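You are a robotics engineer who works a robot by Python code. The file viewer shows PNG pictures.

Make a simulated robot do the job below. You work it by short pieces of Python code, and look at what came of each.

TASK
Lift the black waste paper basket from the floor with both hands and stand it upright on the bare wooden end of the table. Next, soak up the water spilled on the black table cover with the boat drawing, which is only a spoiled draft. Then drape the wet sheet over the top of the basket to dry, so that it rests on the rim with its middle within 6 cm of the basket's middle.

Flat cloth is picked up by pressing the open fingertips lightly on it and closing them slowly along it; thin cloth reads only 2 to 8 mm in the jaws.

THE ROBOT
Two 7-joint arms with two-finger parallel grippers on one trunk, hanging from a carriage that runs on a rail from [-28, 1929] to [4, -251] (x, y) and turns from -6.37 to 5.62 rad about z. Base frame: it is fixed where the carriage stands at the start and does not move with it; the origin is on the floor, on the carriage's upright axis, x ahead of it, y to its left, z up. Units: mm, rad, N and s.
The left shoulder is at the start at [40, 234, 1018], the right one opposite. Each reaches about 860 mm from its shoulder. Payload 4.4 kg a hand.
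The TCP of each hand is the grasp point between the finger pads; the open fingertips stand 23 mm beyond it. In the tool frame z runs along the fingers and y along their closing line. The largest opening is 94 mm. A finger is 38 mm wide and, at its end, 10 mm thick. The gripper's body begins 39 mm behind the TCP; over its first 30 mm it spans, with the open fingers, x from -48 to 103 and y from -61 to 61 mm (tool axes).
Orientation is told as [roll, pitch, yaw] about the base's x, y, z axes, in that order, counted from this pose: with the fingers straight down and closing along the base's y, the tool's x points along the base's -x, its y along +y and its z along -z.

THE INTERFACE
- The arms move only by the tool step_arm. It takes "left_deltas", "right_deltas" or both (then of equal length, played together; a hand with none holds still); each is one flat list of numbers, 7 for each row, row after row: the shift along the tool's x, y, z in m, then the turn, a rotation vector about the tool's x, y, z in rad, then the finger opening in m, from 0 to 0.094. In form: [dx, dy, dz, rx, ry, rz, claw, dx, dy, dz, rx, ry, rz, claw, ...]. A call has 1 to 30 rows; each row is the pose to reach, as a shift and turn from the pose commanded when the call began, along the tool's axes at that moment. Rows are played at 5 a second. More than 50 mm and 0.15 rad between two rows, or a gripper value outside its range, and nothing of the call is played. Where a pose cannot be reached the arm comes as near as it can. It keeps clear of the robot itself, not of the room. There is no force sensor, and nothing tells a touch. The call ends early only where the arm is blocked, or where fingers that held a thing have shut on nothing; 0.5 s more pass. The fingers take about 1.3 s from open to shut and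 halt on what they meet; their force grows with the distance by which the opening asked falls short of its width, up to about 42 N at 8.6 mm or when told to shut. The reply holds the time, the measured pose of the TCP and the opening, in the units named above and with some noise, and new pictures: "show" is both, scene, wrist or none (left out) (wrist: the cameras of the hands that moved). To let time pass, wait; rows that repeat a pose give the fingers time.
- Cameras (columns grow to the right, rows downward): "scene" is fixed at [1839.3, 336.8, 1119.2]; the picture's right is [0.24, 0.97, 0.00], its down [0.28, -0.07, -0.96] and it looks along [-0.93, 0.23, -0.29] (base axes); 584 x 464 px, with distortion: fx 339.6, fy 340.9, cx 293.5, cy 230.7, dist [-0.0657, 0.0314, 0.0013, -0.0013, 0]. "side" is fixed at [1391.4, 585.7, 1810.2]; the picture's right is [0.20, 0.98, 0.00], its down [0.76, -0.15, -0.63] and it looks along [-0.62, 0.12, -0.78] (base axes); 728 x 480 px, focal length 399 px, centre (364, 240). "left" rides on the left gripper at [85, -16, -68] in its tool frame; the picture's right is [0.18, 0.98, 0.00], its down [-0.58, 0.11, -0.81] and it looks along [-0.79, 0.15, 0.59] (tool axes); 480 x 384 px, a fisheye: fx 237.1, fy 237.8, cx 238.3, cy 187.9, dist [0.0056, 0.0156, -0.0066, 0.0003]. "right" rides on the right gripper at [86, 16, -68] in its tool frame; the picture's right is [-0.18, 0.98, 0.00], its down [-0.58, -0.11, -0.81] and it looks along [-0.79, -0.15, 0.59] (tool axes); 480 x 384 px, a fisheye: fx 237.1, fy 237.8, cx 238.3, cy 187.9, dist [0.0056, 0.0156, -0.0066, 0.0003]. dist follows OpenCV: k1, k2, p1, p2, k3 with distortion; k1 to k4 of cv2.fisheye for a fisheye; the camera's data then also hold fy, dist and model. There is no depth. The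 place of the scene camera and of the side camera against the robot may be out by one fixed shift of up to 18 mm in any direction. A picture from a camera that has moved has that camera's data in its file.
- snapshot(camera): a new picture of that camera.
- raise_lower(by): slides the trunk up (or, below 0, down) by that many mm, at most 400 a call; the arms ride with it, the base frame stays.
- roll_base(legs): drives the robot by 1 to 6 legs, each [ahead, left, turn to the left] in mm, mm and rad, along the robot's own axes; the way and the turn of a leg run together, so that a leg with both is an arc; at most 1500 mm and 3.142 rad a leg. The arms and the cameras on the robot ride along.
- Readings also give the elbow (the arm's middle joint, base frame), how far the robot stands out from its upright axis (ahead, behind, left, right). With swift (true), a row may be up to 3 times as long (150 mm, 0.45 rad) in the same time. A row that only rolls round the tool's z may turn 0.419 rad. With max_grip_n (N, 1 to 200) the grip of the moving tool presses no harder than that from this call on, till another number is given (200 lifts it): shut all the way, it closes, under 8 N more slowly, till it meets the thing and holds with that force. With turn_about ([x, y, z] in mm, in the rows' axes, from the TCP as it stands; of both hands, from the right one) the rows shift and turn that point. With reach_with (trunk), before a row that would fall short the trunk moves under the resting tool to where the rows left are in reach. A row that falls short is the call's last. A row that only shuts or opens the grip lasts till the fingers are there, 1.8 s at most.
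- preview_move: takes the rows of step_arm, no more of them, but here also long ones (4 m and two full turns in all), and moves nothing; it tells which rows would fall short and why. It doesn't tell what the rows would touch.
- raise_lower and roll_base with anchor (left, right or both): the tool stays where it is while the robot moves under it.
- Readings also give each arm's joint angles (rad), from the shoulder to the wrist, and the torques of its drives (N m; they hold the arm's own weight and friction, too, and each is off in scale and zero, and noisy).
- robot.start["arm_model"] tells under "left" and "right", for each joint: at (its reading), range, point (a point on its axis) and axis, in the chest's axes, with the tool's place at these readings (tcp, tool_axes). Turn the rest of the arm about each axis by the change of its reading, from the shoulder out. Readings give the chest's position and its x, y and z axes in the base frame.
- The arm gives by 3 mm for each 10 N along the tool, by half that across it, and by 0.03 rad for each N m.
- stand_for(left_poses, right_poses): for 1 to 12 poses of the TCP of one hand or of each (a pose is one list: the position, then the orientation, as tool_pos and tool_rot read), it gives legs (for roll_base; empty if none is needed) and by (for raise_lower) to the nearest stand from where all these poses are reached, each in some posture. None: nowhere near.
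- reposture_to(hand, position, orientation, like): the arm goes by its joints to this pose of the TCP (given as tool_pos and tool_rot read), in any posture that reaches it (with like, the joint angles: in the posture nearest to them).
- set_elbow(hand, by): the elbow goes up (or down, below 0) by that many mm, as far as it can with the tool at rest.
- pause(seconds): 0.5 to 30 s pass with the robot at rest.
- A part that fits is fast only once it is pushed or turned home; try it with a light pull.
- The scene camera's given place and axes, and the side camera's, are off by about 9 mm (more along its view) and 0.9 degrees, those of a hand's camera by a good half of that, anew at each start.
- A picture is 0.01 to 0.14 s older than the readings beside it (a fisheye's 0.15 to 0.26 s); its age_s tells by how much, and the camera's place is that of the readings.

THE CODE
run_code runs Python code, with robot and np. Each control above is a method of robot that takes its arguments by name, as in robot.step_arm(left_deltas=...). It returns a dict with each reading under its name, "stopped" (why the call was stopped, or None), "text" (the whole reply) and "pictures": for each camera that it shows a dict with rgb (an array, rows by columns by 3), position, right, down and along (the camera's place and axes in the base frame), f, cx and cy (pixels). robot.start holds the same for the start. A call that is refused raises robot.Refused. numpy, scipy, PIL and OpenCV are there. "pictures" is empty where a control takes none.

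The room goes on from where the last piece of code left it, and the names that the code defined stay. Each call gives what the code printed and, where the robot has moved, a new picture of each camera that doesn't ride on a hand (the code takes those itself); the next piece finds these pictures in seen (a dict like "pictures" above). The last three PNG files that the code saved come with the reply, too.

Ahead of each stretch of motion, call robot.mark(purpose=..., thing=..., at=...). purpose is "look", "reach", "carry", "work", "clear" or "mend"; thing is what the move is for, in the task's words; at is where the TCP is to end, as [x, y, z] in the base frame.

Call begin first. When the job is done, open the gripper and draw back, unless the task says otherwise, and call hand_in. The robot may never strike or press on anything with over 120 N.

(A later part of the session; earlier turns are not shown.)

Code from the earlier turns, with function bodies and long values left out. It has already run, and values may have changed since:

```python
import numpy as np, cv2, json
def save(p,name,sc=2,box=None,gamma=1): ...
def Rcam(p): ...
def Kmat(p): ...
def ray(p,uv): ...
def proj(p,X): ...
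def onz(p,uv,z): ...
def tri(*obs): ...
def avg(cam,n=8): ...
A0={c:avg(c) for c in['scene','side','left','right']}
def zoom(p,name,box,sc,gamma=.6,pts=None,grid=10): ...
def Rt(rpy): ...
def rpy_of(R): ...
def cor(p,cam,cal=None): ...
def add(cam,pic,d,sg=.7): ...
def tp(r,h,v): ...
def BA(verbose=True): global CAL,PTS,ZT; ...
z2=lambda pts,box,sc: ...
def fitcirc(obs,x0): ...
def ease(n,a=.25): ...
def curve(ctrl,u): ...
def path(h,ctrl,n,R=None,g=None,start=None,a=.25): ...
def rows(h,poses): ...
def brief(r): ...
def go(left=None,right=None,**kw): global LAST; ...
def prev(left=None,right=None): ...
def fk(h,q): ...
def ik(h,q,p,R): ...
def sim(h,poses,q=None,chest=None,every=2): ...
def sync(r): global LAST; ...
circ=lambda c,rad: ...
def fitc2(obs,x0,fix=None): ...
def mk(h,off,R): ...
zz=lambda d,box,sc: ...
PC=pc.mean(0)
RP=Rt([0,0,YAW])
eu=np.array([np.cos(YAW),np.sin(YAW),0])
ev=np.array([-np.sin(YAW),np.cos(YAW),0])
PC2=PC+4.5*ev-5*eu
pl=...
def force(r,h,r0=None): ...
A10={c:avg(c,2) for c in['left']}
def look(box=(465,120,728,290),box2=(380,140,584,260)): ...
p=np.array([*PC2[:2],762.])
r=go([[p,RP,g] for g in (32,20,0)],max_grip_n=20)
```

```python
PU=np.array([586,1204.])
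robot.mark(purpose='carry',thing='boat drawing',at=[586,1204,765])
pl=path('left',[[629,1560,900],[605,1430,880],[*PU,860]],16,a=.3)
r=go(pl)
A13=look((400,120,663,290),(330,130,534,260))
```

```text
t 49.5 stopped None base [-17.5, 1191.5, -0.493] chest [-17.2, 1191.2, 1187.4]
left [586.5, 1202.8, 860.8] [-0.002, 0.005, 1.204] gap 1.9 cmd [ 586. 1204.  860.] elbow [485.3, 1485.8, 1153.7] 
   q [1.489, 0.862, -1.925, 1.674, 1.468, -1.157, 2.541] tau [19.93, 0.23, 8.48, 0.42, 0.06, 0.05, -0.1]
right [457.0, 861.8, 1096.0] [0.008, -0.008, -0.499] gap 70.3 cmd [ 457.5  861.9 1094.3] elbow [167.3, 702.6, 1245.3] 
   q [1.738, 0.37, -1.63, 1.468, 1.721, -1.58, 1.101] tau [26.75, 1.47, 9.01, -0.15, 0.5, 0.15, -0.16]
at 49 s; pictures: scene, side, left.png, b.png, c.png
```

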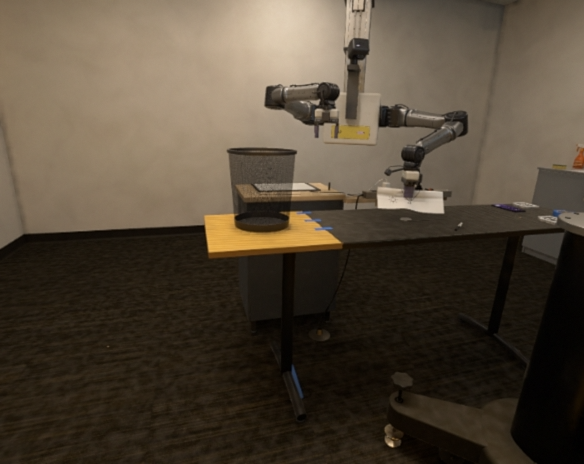

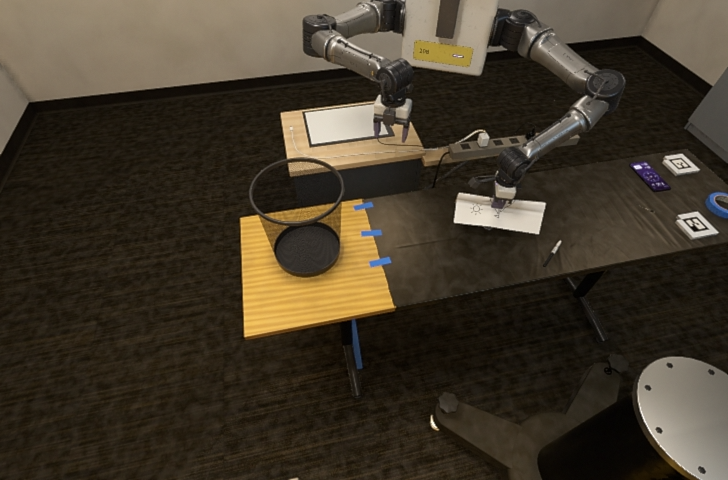

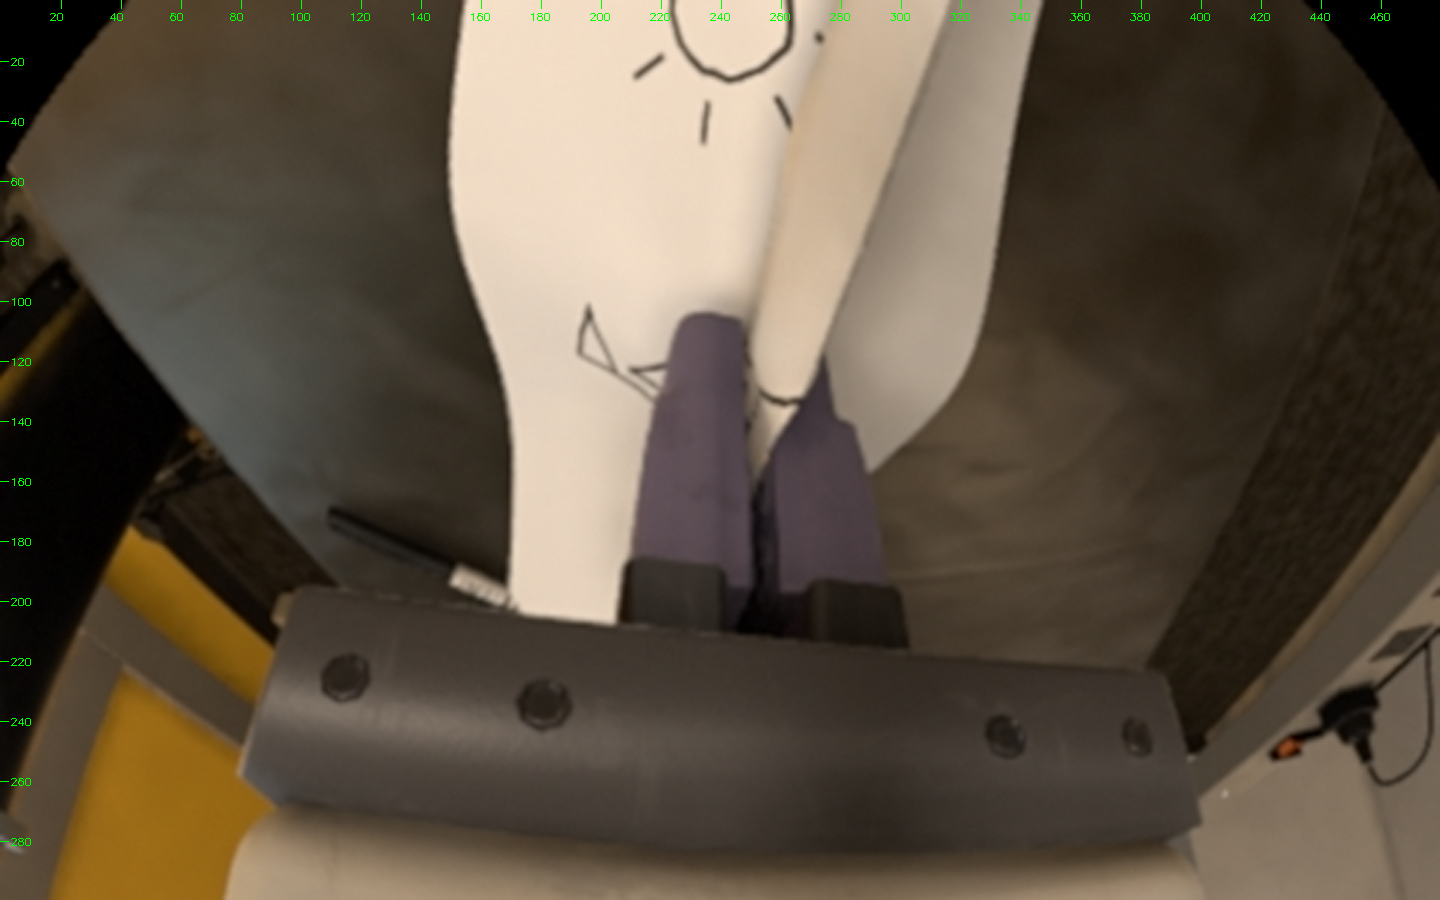

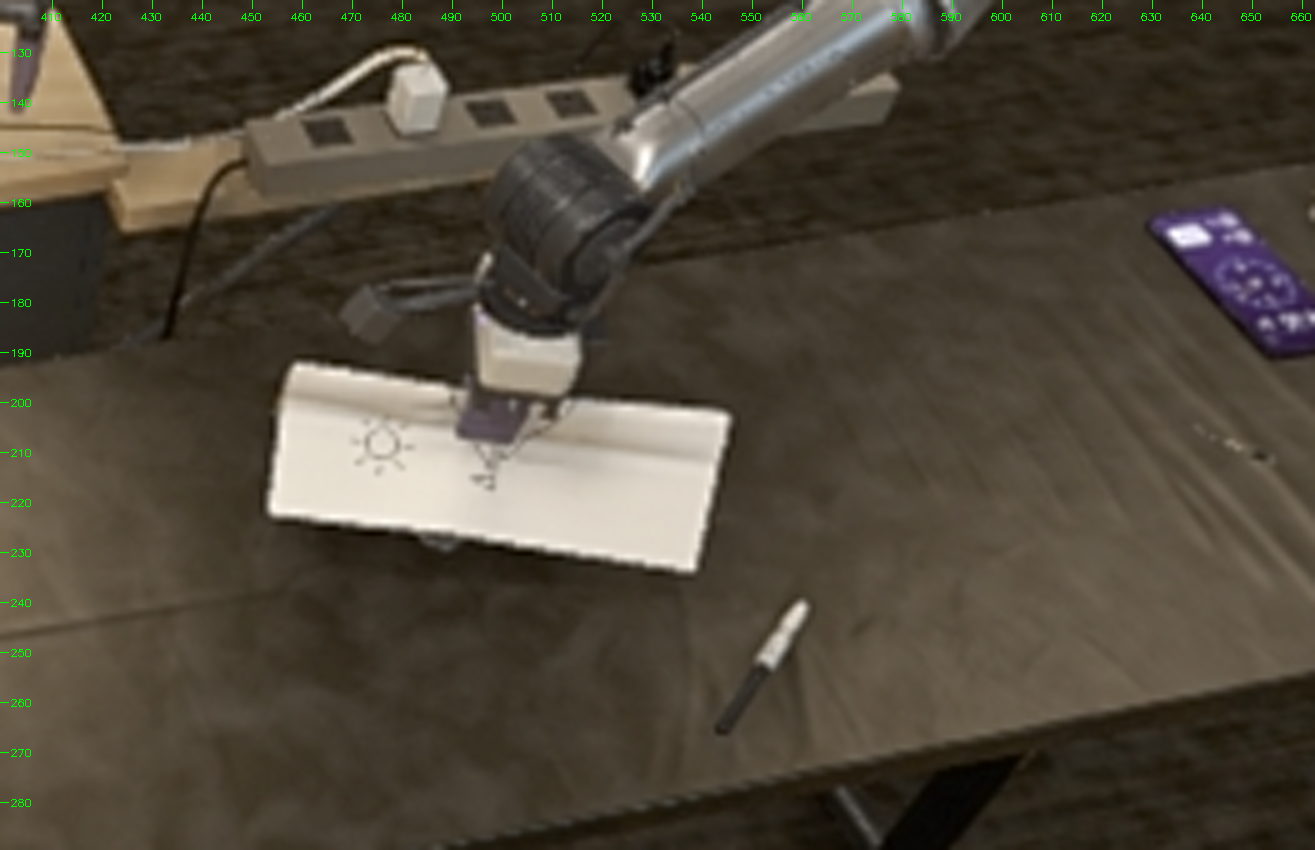

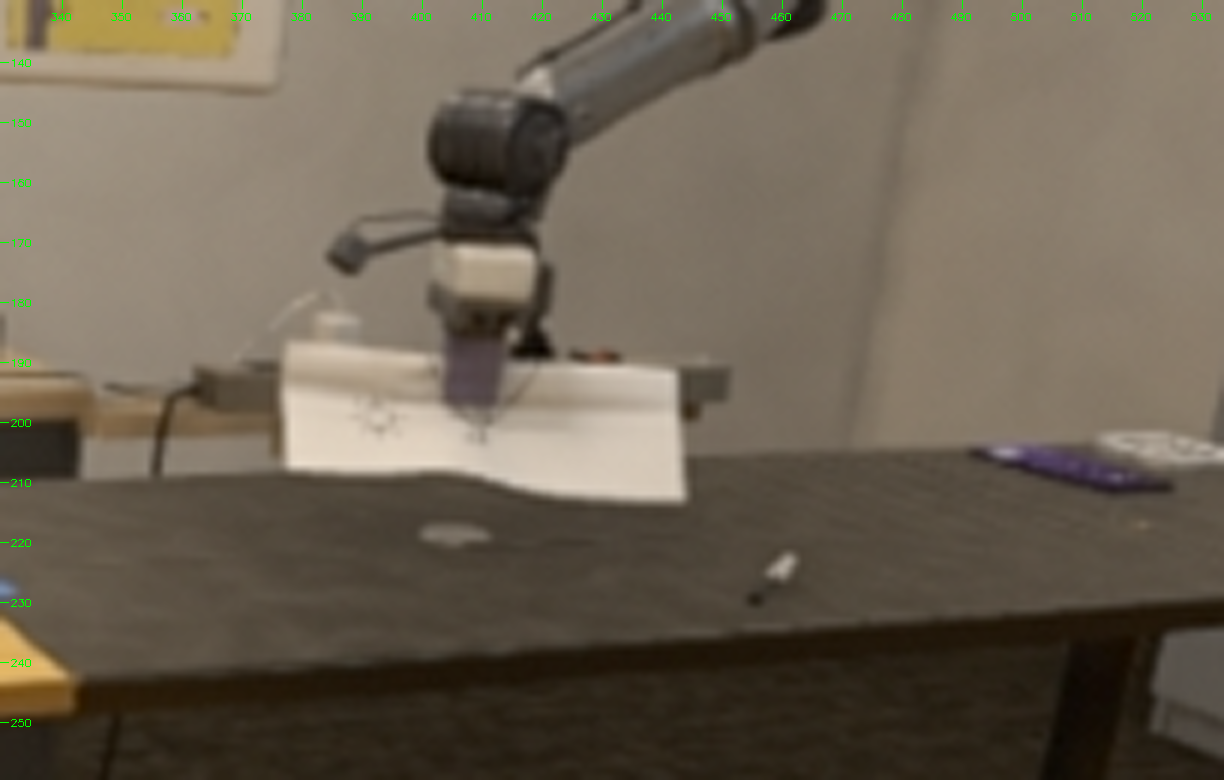

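```python
S=cor(A0['side'],'side');C=cor(A0['scene'],'scene')
t=np.array(r['left_tool_pos'])
for n,a,b in[('f-',(453.5,222.5),(377.5,207.7)),('f+',(538.5,233.8),(444,213.5)),('r-',(458,192.5),(377,186.5)),('r+',(546,202),(442.5,191)),('tip',(496.5,207.5),(408.3,197))]:
    X,e=tri((S,a),(C,b));d=X-t;print(n,np.array([d@eu,d@ev,d[2]]),e)
```

```text
f- [-130.4  -59.5  -67.8] [array([0.1, 0. ]), array([-0.1, -0. ])]
f+ [150.1 -53.5 -79.1] [array([0.4, 0.1]), array([-0.3,  0. ])]
r- [-131.6    1.8   12.2] [array([-0., -0.]), array([0., 0.])]
r+ [152.   11.8   5.1] [array([0.3, 0.1]), array([-0.2,  0. ])]
tip [  2.9  -9.3 -24.9] [array([0.6, 0.1]), array([-0.4, -0. ])]
at 49 s; pictures: none, as the robot has not moved
```

```python
robot.mark(purpose='work',thing='water spilled on the black table cover',at=[586,1204,764])
P3=lambda u,v,z:np.array([*PU,0])+u*eu+v*ev+[0,0,z]
pl=path('left',[P3(-25,0,830),P3(-30,0,805),P3(0,0,764.5)],12,a=.3)
r=go(pl)
A14=look((400,120,663,290),(330,130,534,260))
```

```text
t 52.2 stopped None base [-17.5, 1191.5, -0.493] chest [-17.1, 1191.1, 1186.9]
left [585.6, 1201.5, 765.1] [-0.002, 0.005, 1.204] gap 1.9 cmd [ 586.  1204.   764.5] elbow [489.2, 1455.1, 1109.0] 
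   q [1.337, 0.771, -1.979, 1.51, 1.414, -0.991, 2.519] tau [20.49, 1.59, 7.68, 1.0, -0.15, -0.09, 0.01]
right [457.1, 861.7, 1096.1] [0.008, -0.008, -0.499] gap 70.3 cmd [ 457.5  861.9 1094.3] elbow [167.3, 702.6, 1245.3] 
   q [1.74, 0.37, -1.628, 1.468, 1.723, -1.58, 1.101] tau [27.34, 1.6, 8.49, -0.2, 0.55, 0.06, -0.15]
at 52 s; pictures: scene, side, left.png, b.png, c.png
```

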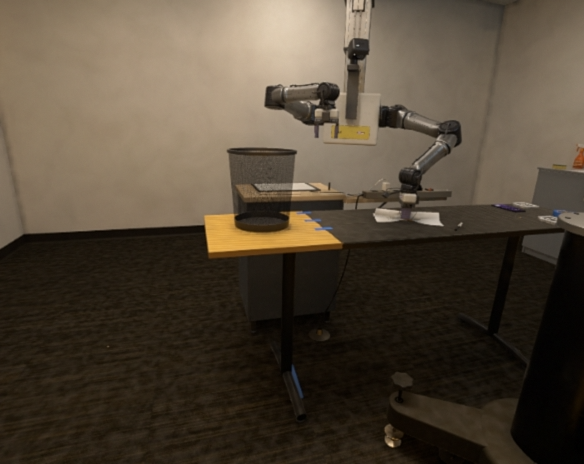

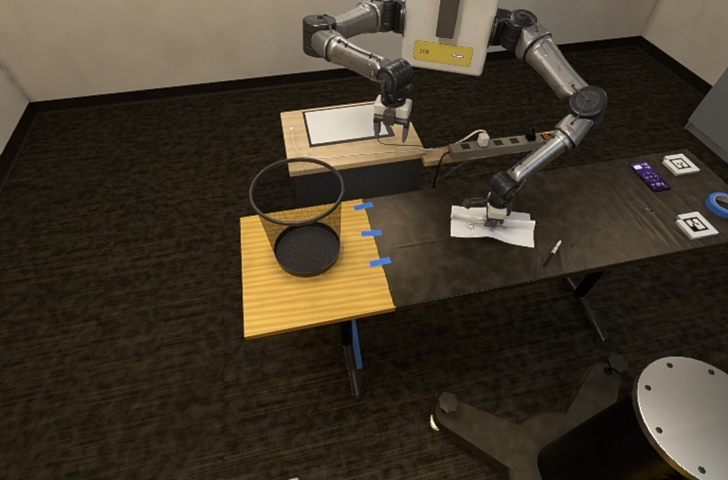

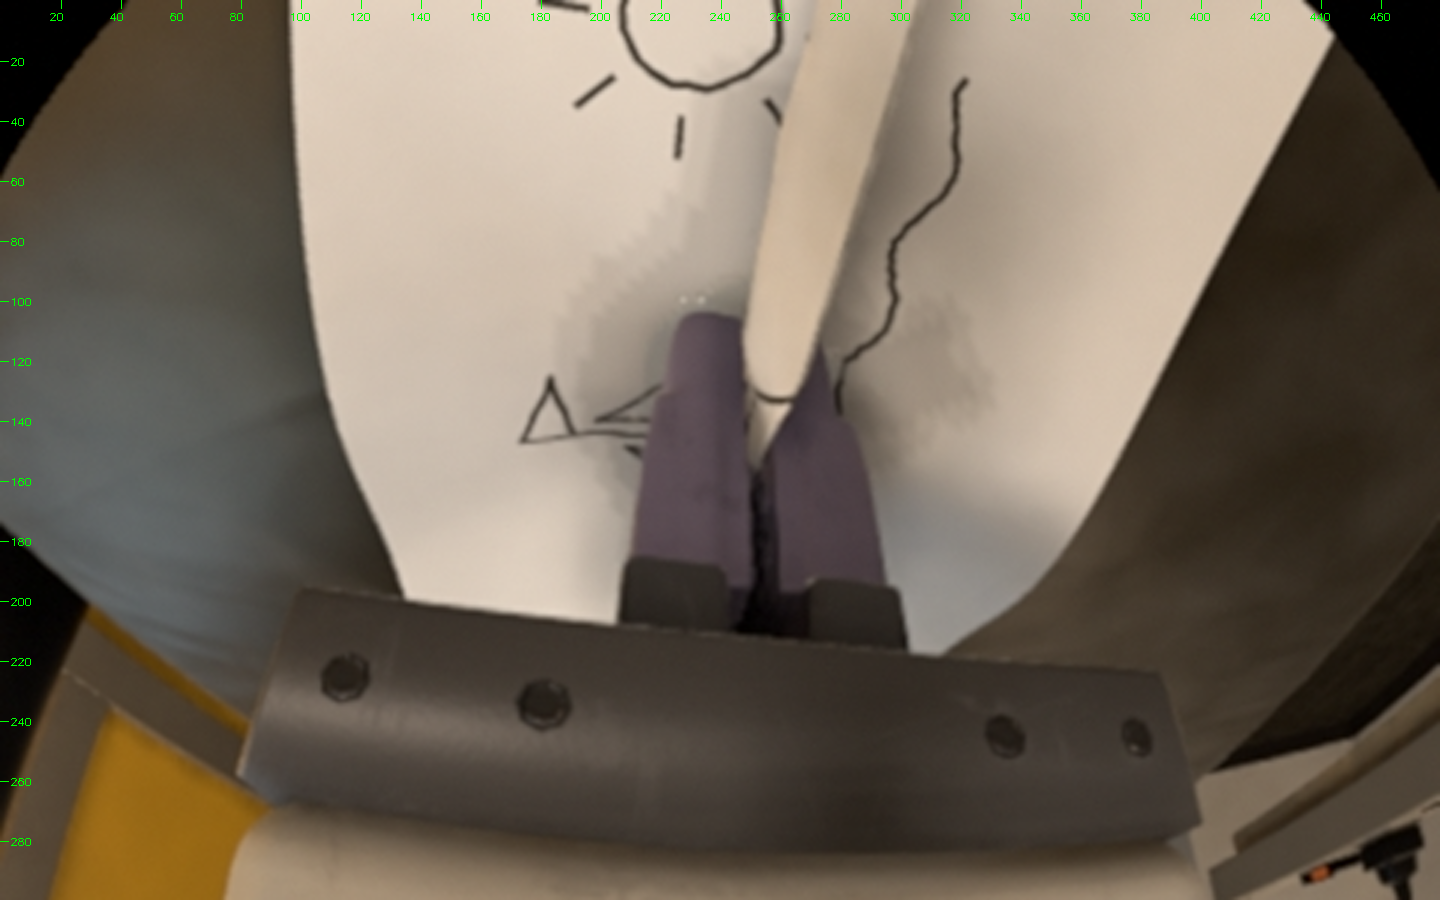

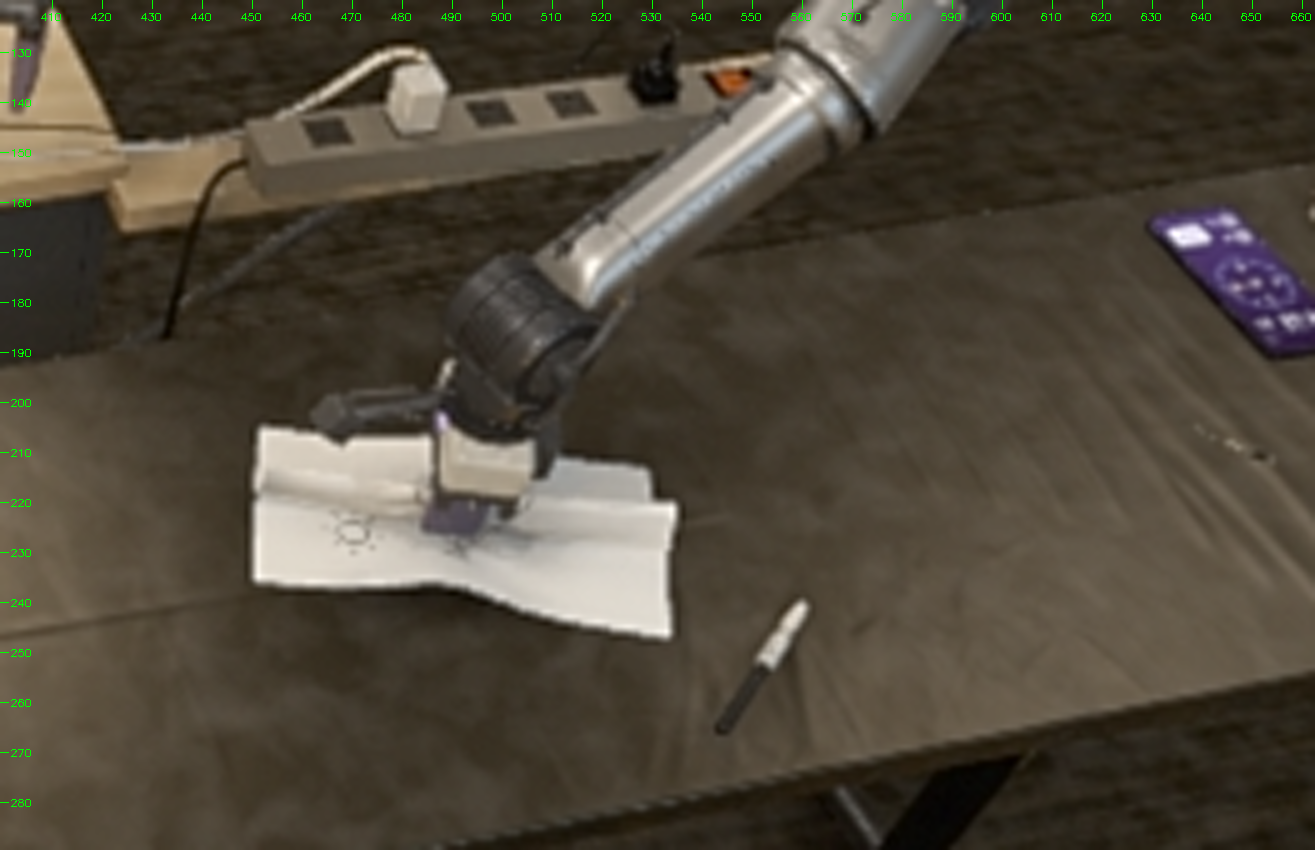

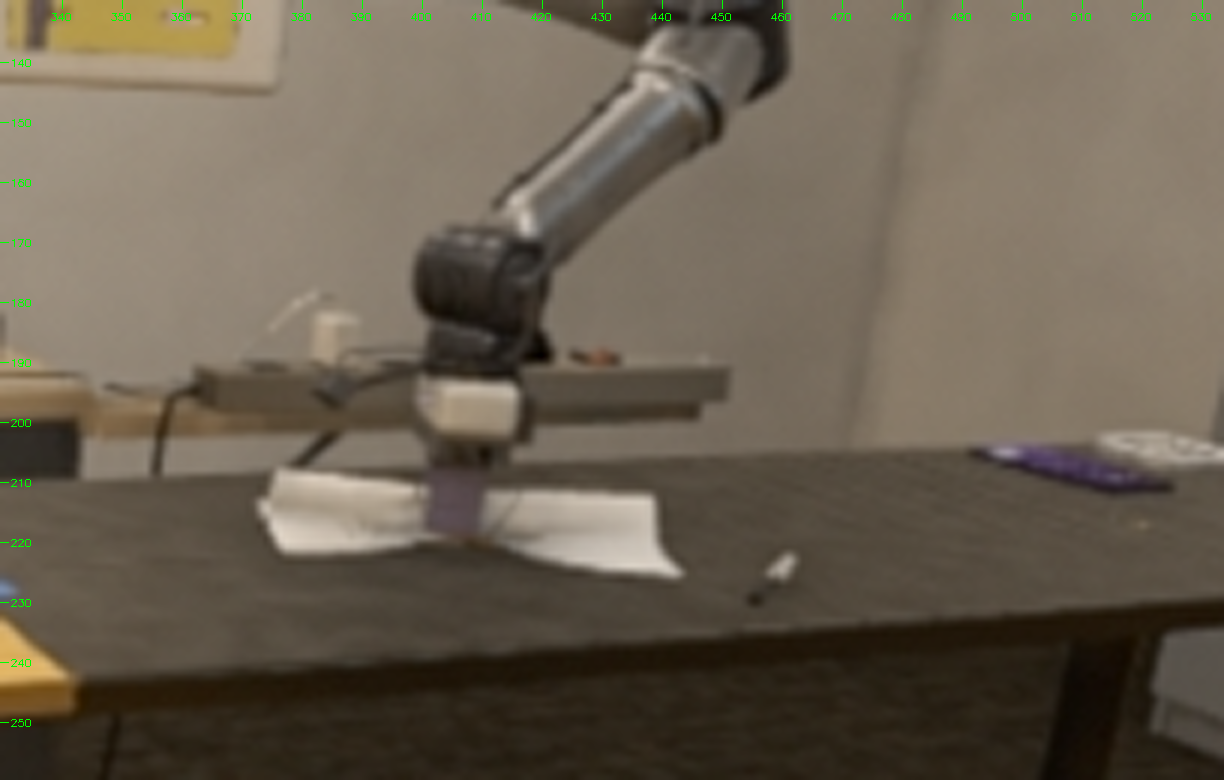

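```python
n=30;tt=np.arange(1,n+1)/n
rad=22*np.minimum(1,np.minimum(tt/.15,(1-tt)/.15));rad=22*np.sin(np.pi/2*rad/22);an=np.pi+tt*2*np.pi*1.35
pl=[[P3(a*np.cos(b),a*np.sin(b),763.8),RP,0] for a,b in zip(rad,an)]
r=go(pl)
A15=look((400,120,663,290),(330,130,534,260))
```

```text
t 58.6 stopped None base [-17.5, 1191.5, -0.493] chest [-17.1, 1191.1, 1187.4]
left [586.7, 1202.5, 765.7] [-0.002, 0.005, 1.204] gap 1.9 cmd [ 586.  1204.   763.8] elbow [486.5, 1456.0, 1108.5] 
   q [1.332, 0.77, -1.972, 1.506, 1.41, -0.993, 2.517] tau [19.35, 2.46, 7.26, 0.61, 0.19, 0.01, -0.02]
right [457.1, 861.6, 1096.0] [0.008, -0.008, -0.499] gap 70.3 cmd [ 457.5  861.9 1094.3] elbow [167.3, 702.6, 1245.3] 
   q [1.738, 0.37, -1.63, 1.468, 1.721, -1.58, 1.101] tau [27.43, 1.15, 9.29, 0.11, 0.52, 0.11, -0.16]
at 59 s; pictures: scene, side, left.png, b.png, c.png
```

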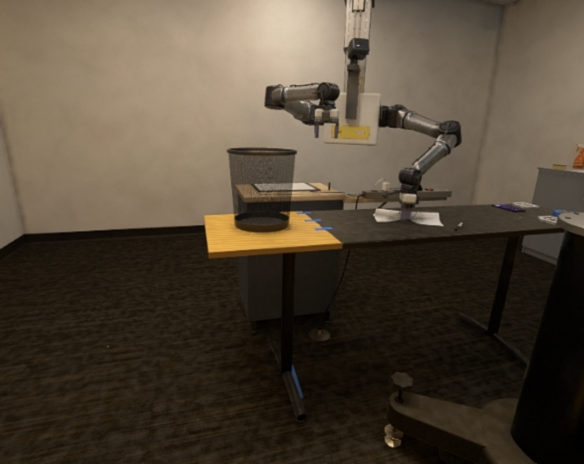

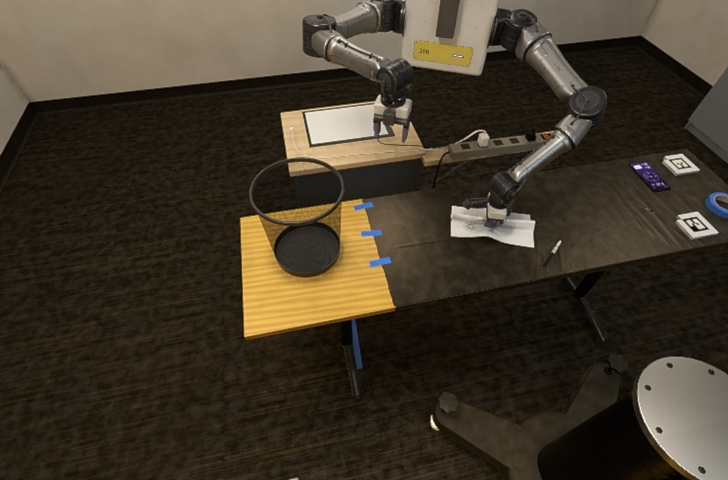

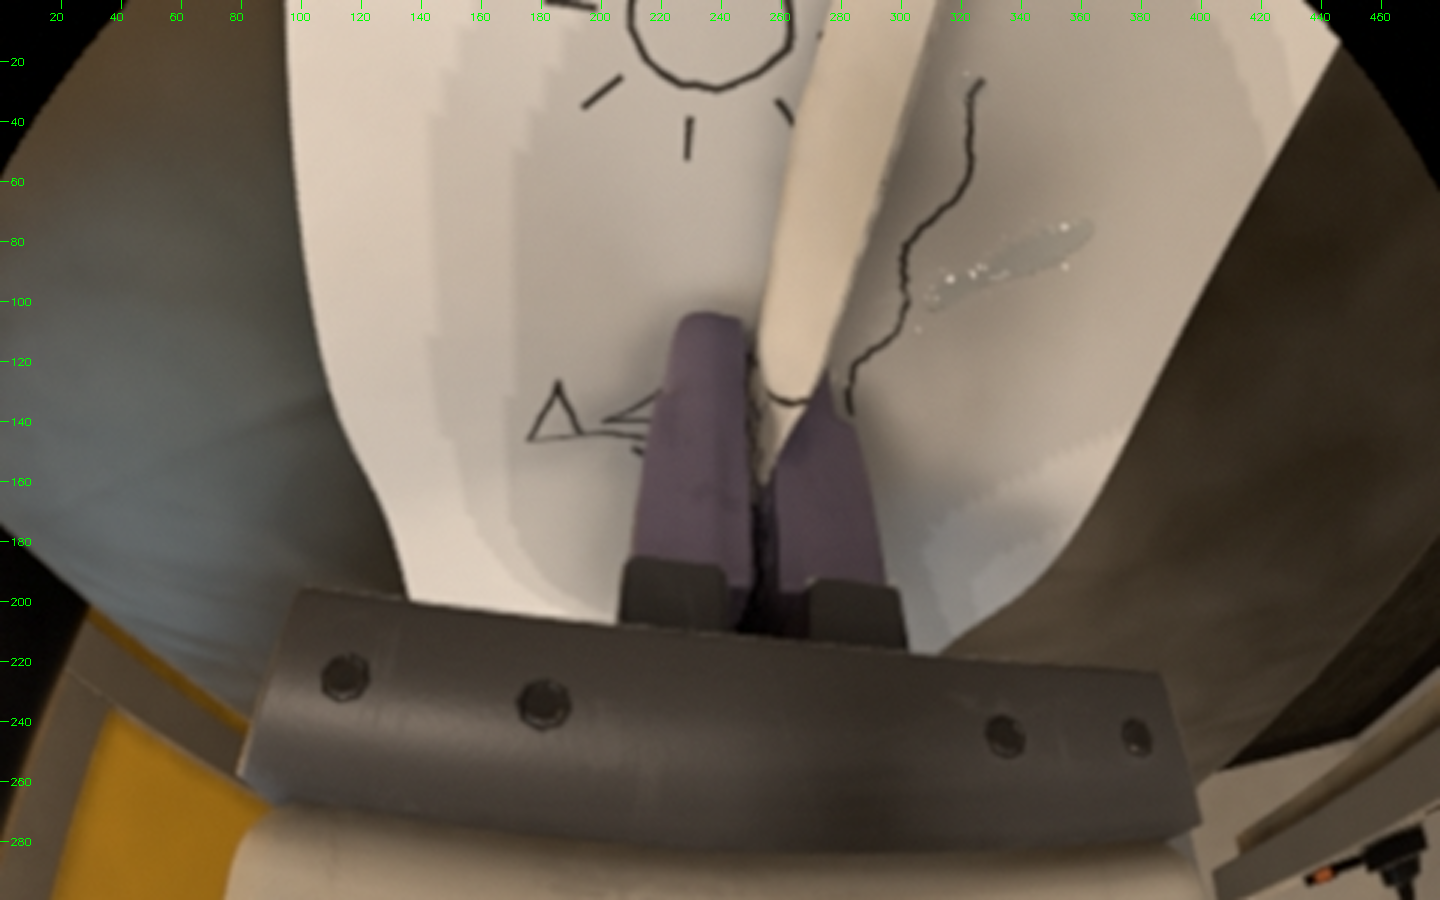

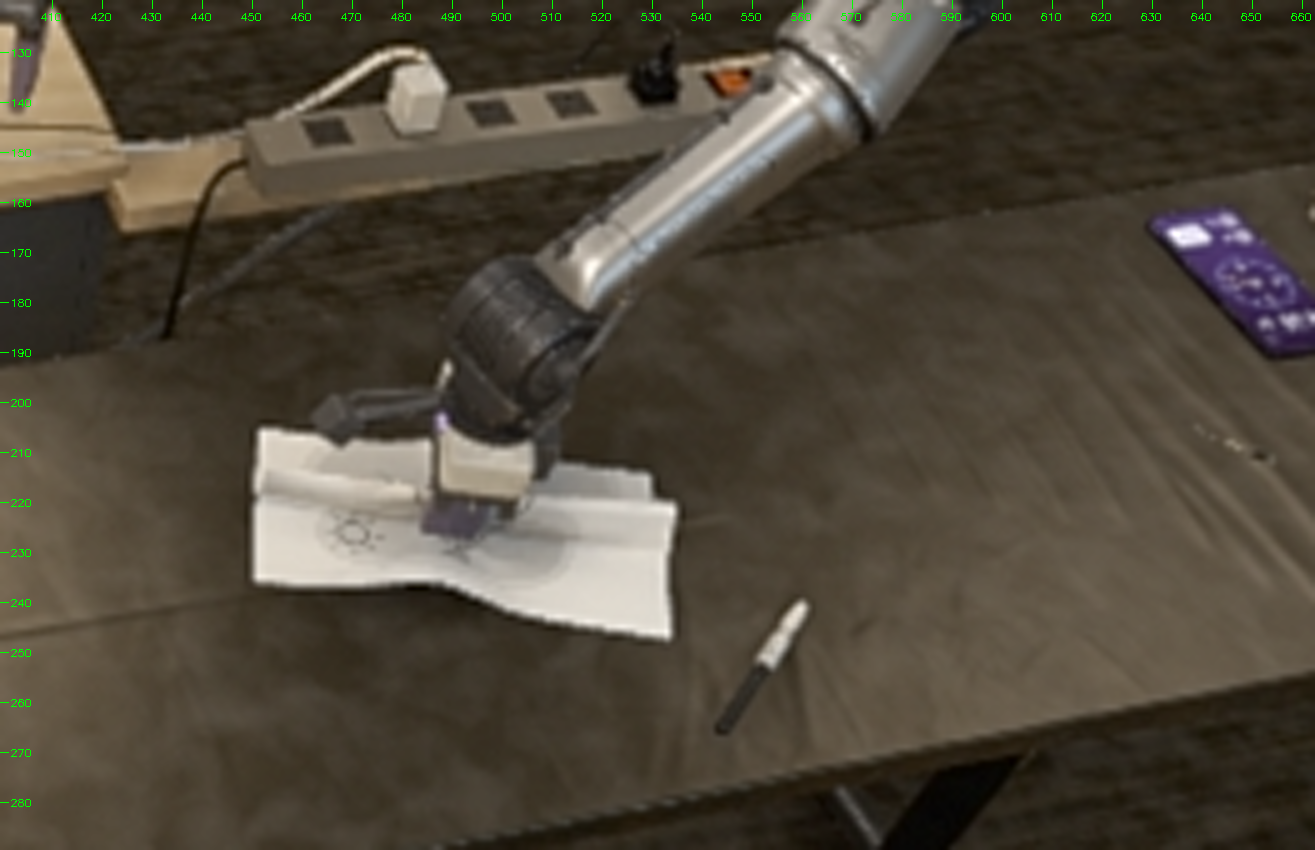

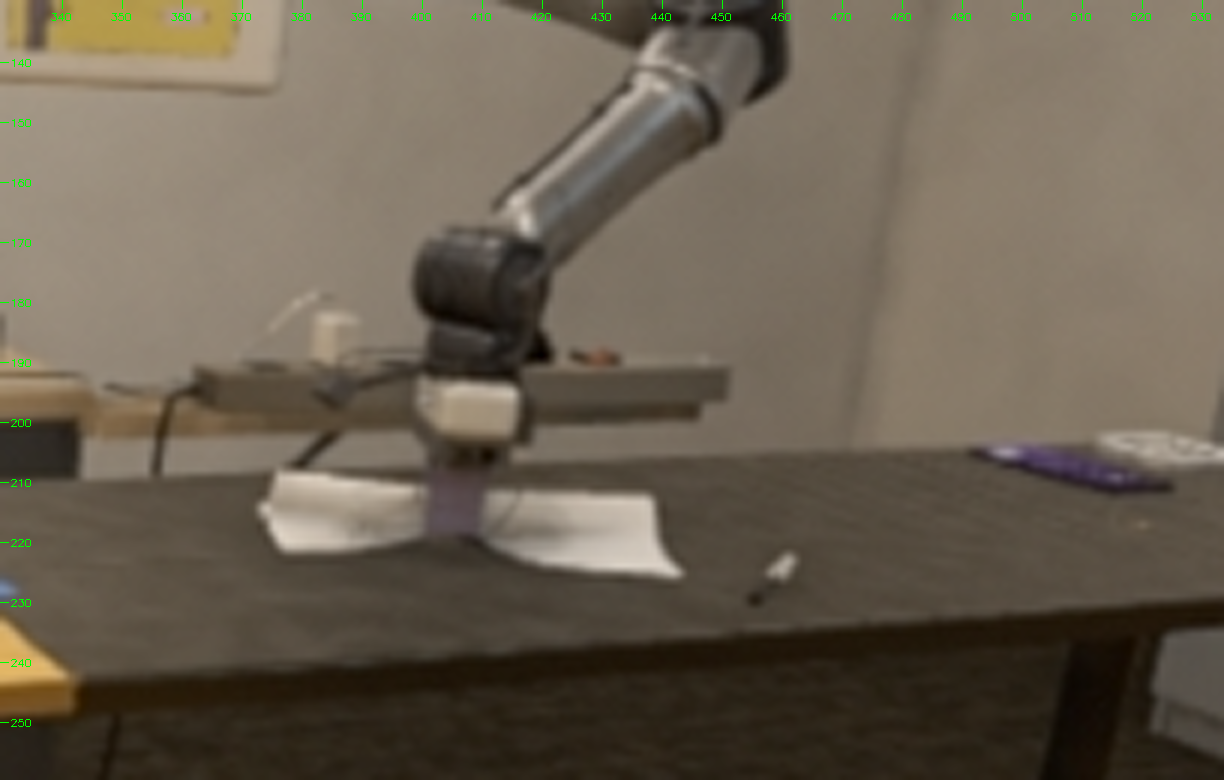

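```python
X=onz(cor(A15['left'],'left'),z2([(925,300),(1090,228),(967,73)],(0,0),3),742)-P3(0,0,0);print(X@eu,X@ev)
r=robot.pause(seconds=4);LAST=r
A16=look((400,120,663,290),(330,130,534,260))
```

```text
[-35.6 -55.5 -71.1] [22.8 43.1 16.1]
at 63 s; pictures: scene, side, left.png, b.png, c.png
```

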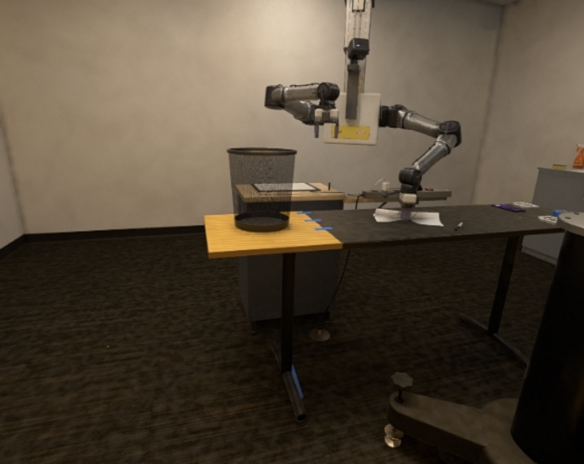

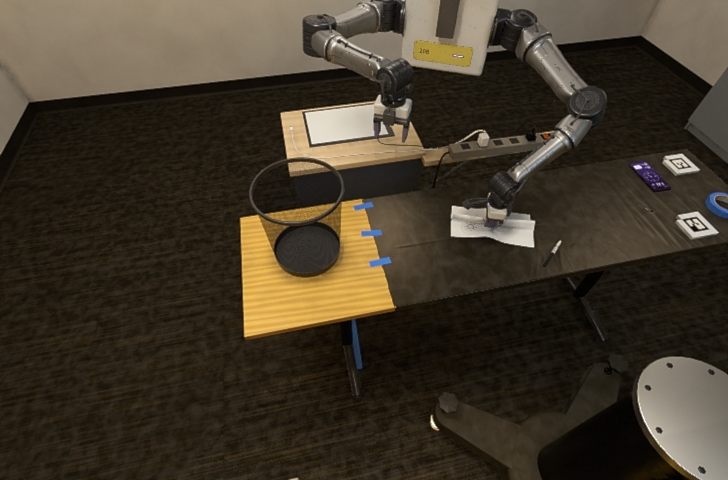

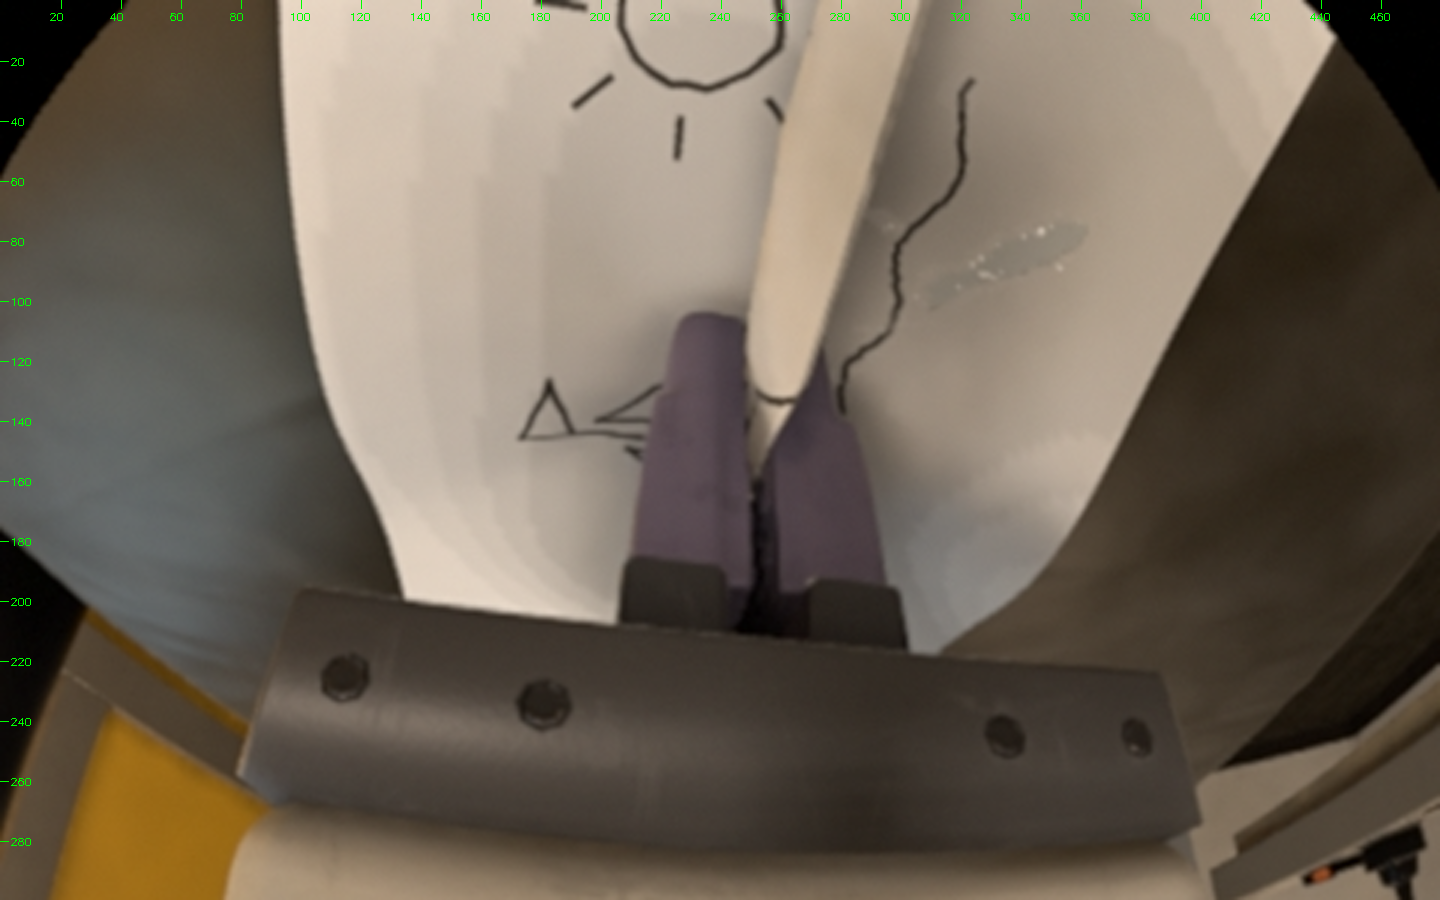

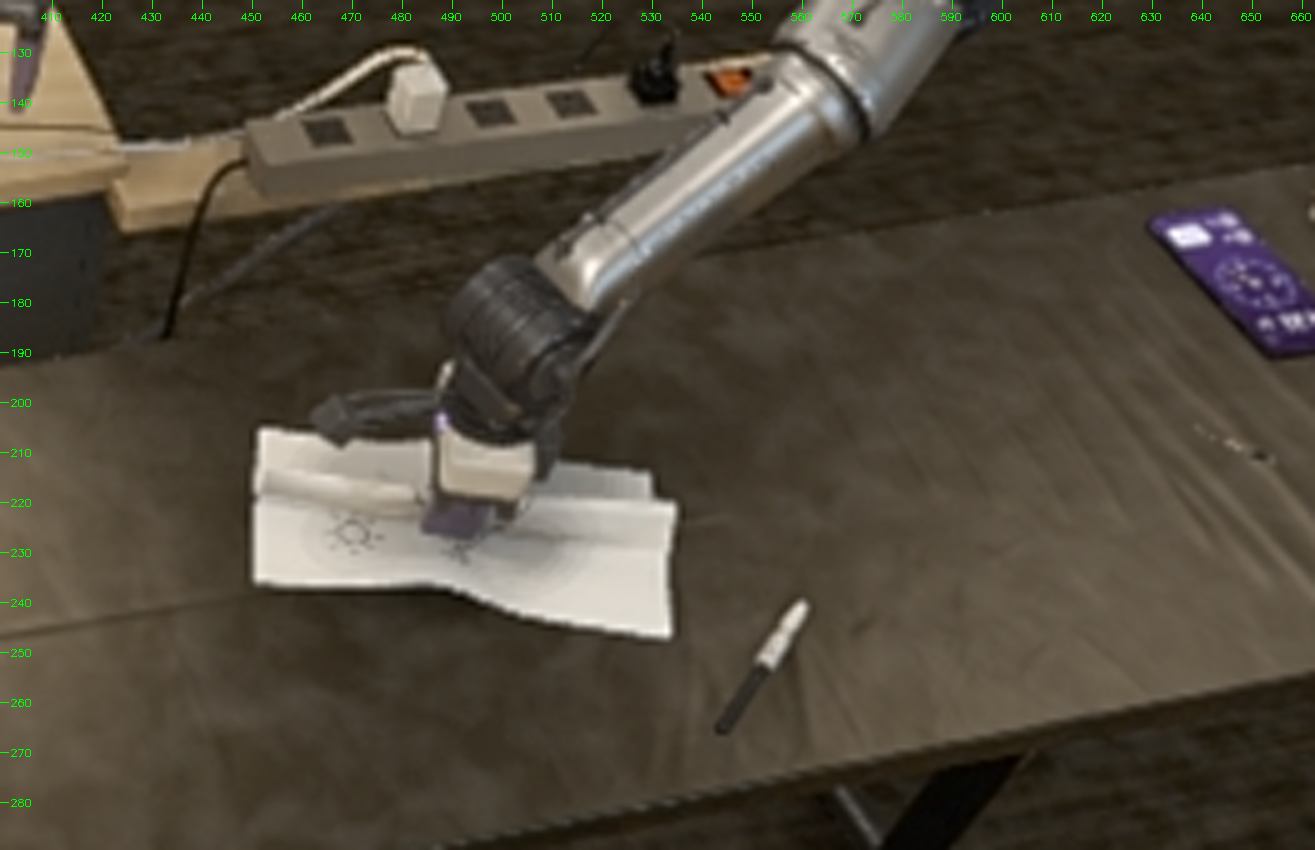

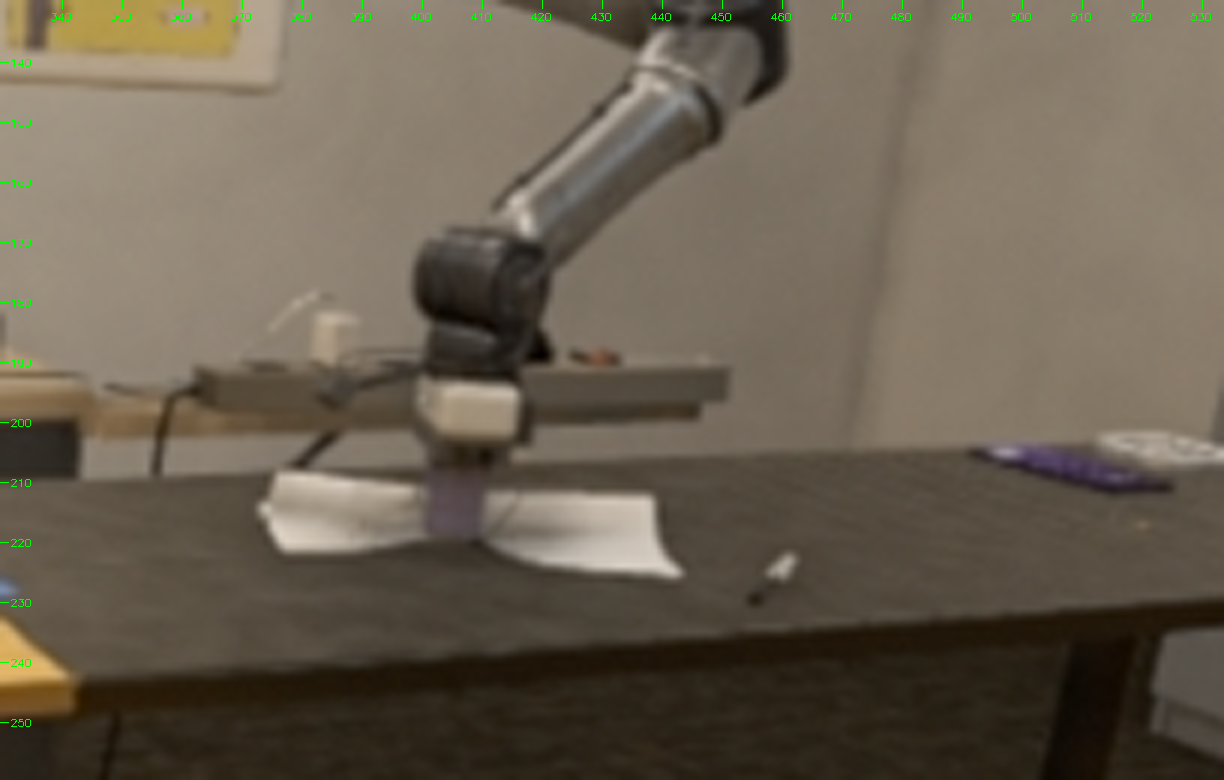

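```python
robot.mark(purpose='carry',thing='wet sheet',at=[586,1204,960])
r=go(path('left',[P3(0,0,960)],10,a=.4))
A17=look((400,120,663,290),(330,130,534,260))
B={c:avg(c,6) for c in['side','scene']}
zoom(B['side'],'b.png',(440,190,550,255),12,gamma=.55)
zoom(B['scene'],'c.png',(365,185,465,240),12,gamma=.55)
```

```text
t 65.0 stopped None base [-17.5, 1191.5, -0.493] chest [-17.8, 1190.6, 1187.1]
left [585.8, 1204.0, 959.7] [-0.002, 0.005, 1.204] gap 1.9 cmd [ 586. 1204.  960.] elbow [483.5, 1504.0, 1198.3] 
   q [1.665, 0.916, -1.883, 1.77, 1.583, -1.321, 2.539] tau [19.74, -0.47, 9.1, -0.12, 0.02, 0.08, -0.05]
right [457.0, 861.6, 1096.1] [0.008, -0.008, -0.499] gap 70.3 cmd [ 457.5  861.9 1094.3] elbow [167.3, 702.6, 1245.3] 
   q [1.74, 0.37, -1.628, 1.468, 1.723, -1.581, 1.101] tau [27.04, 1.59, 8.73, 0.24, 0.56, 0.13, -0.15]
at 65 s; pictures: scene, side, left.png, b.png, c.png
```

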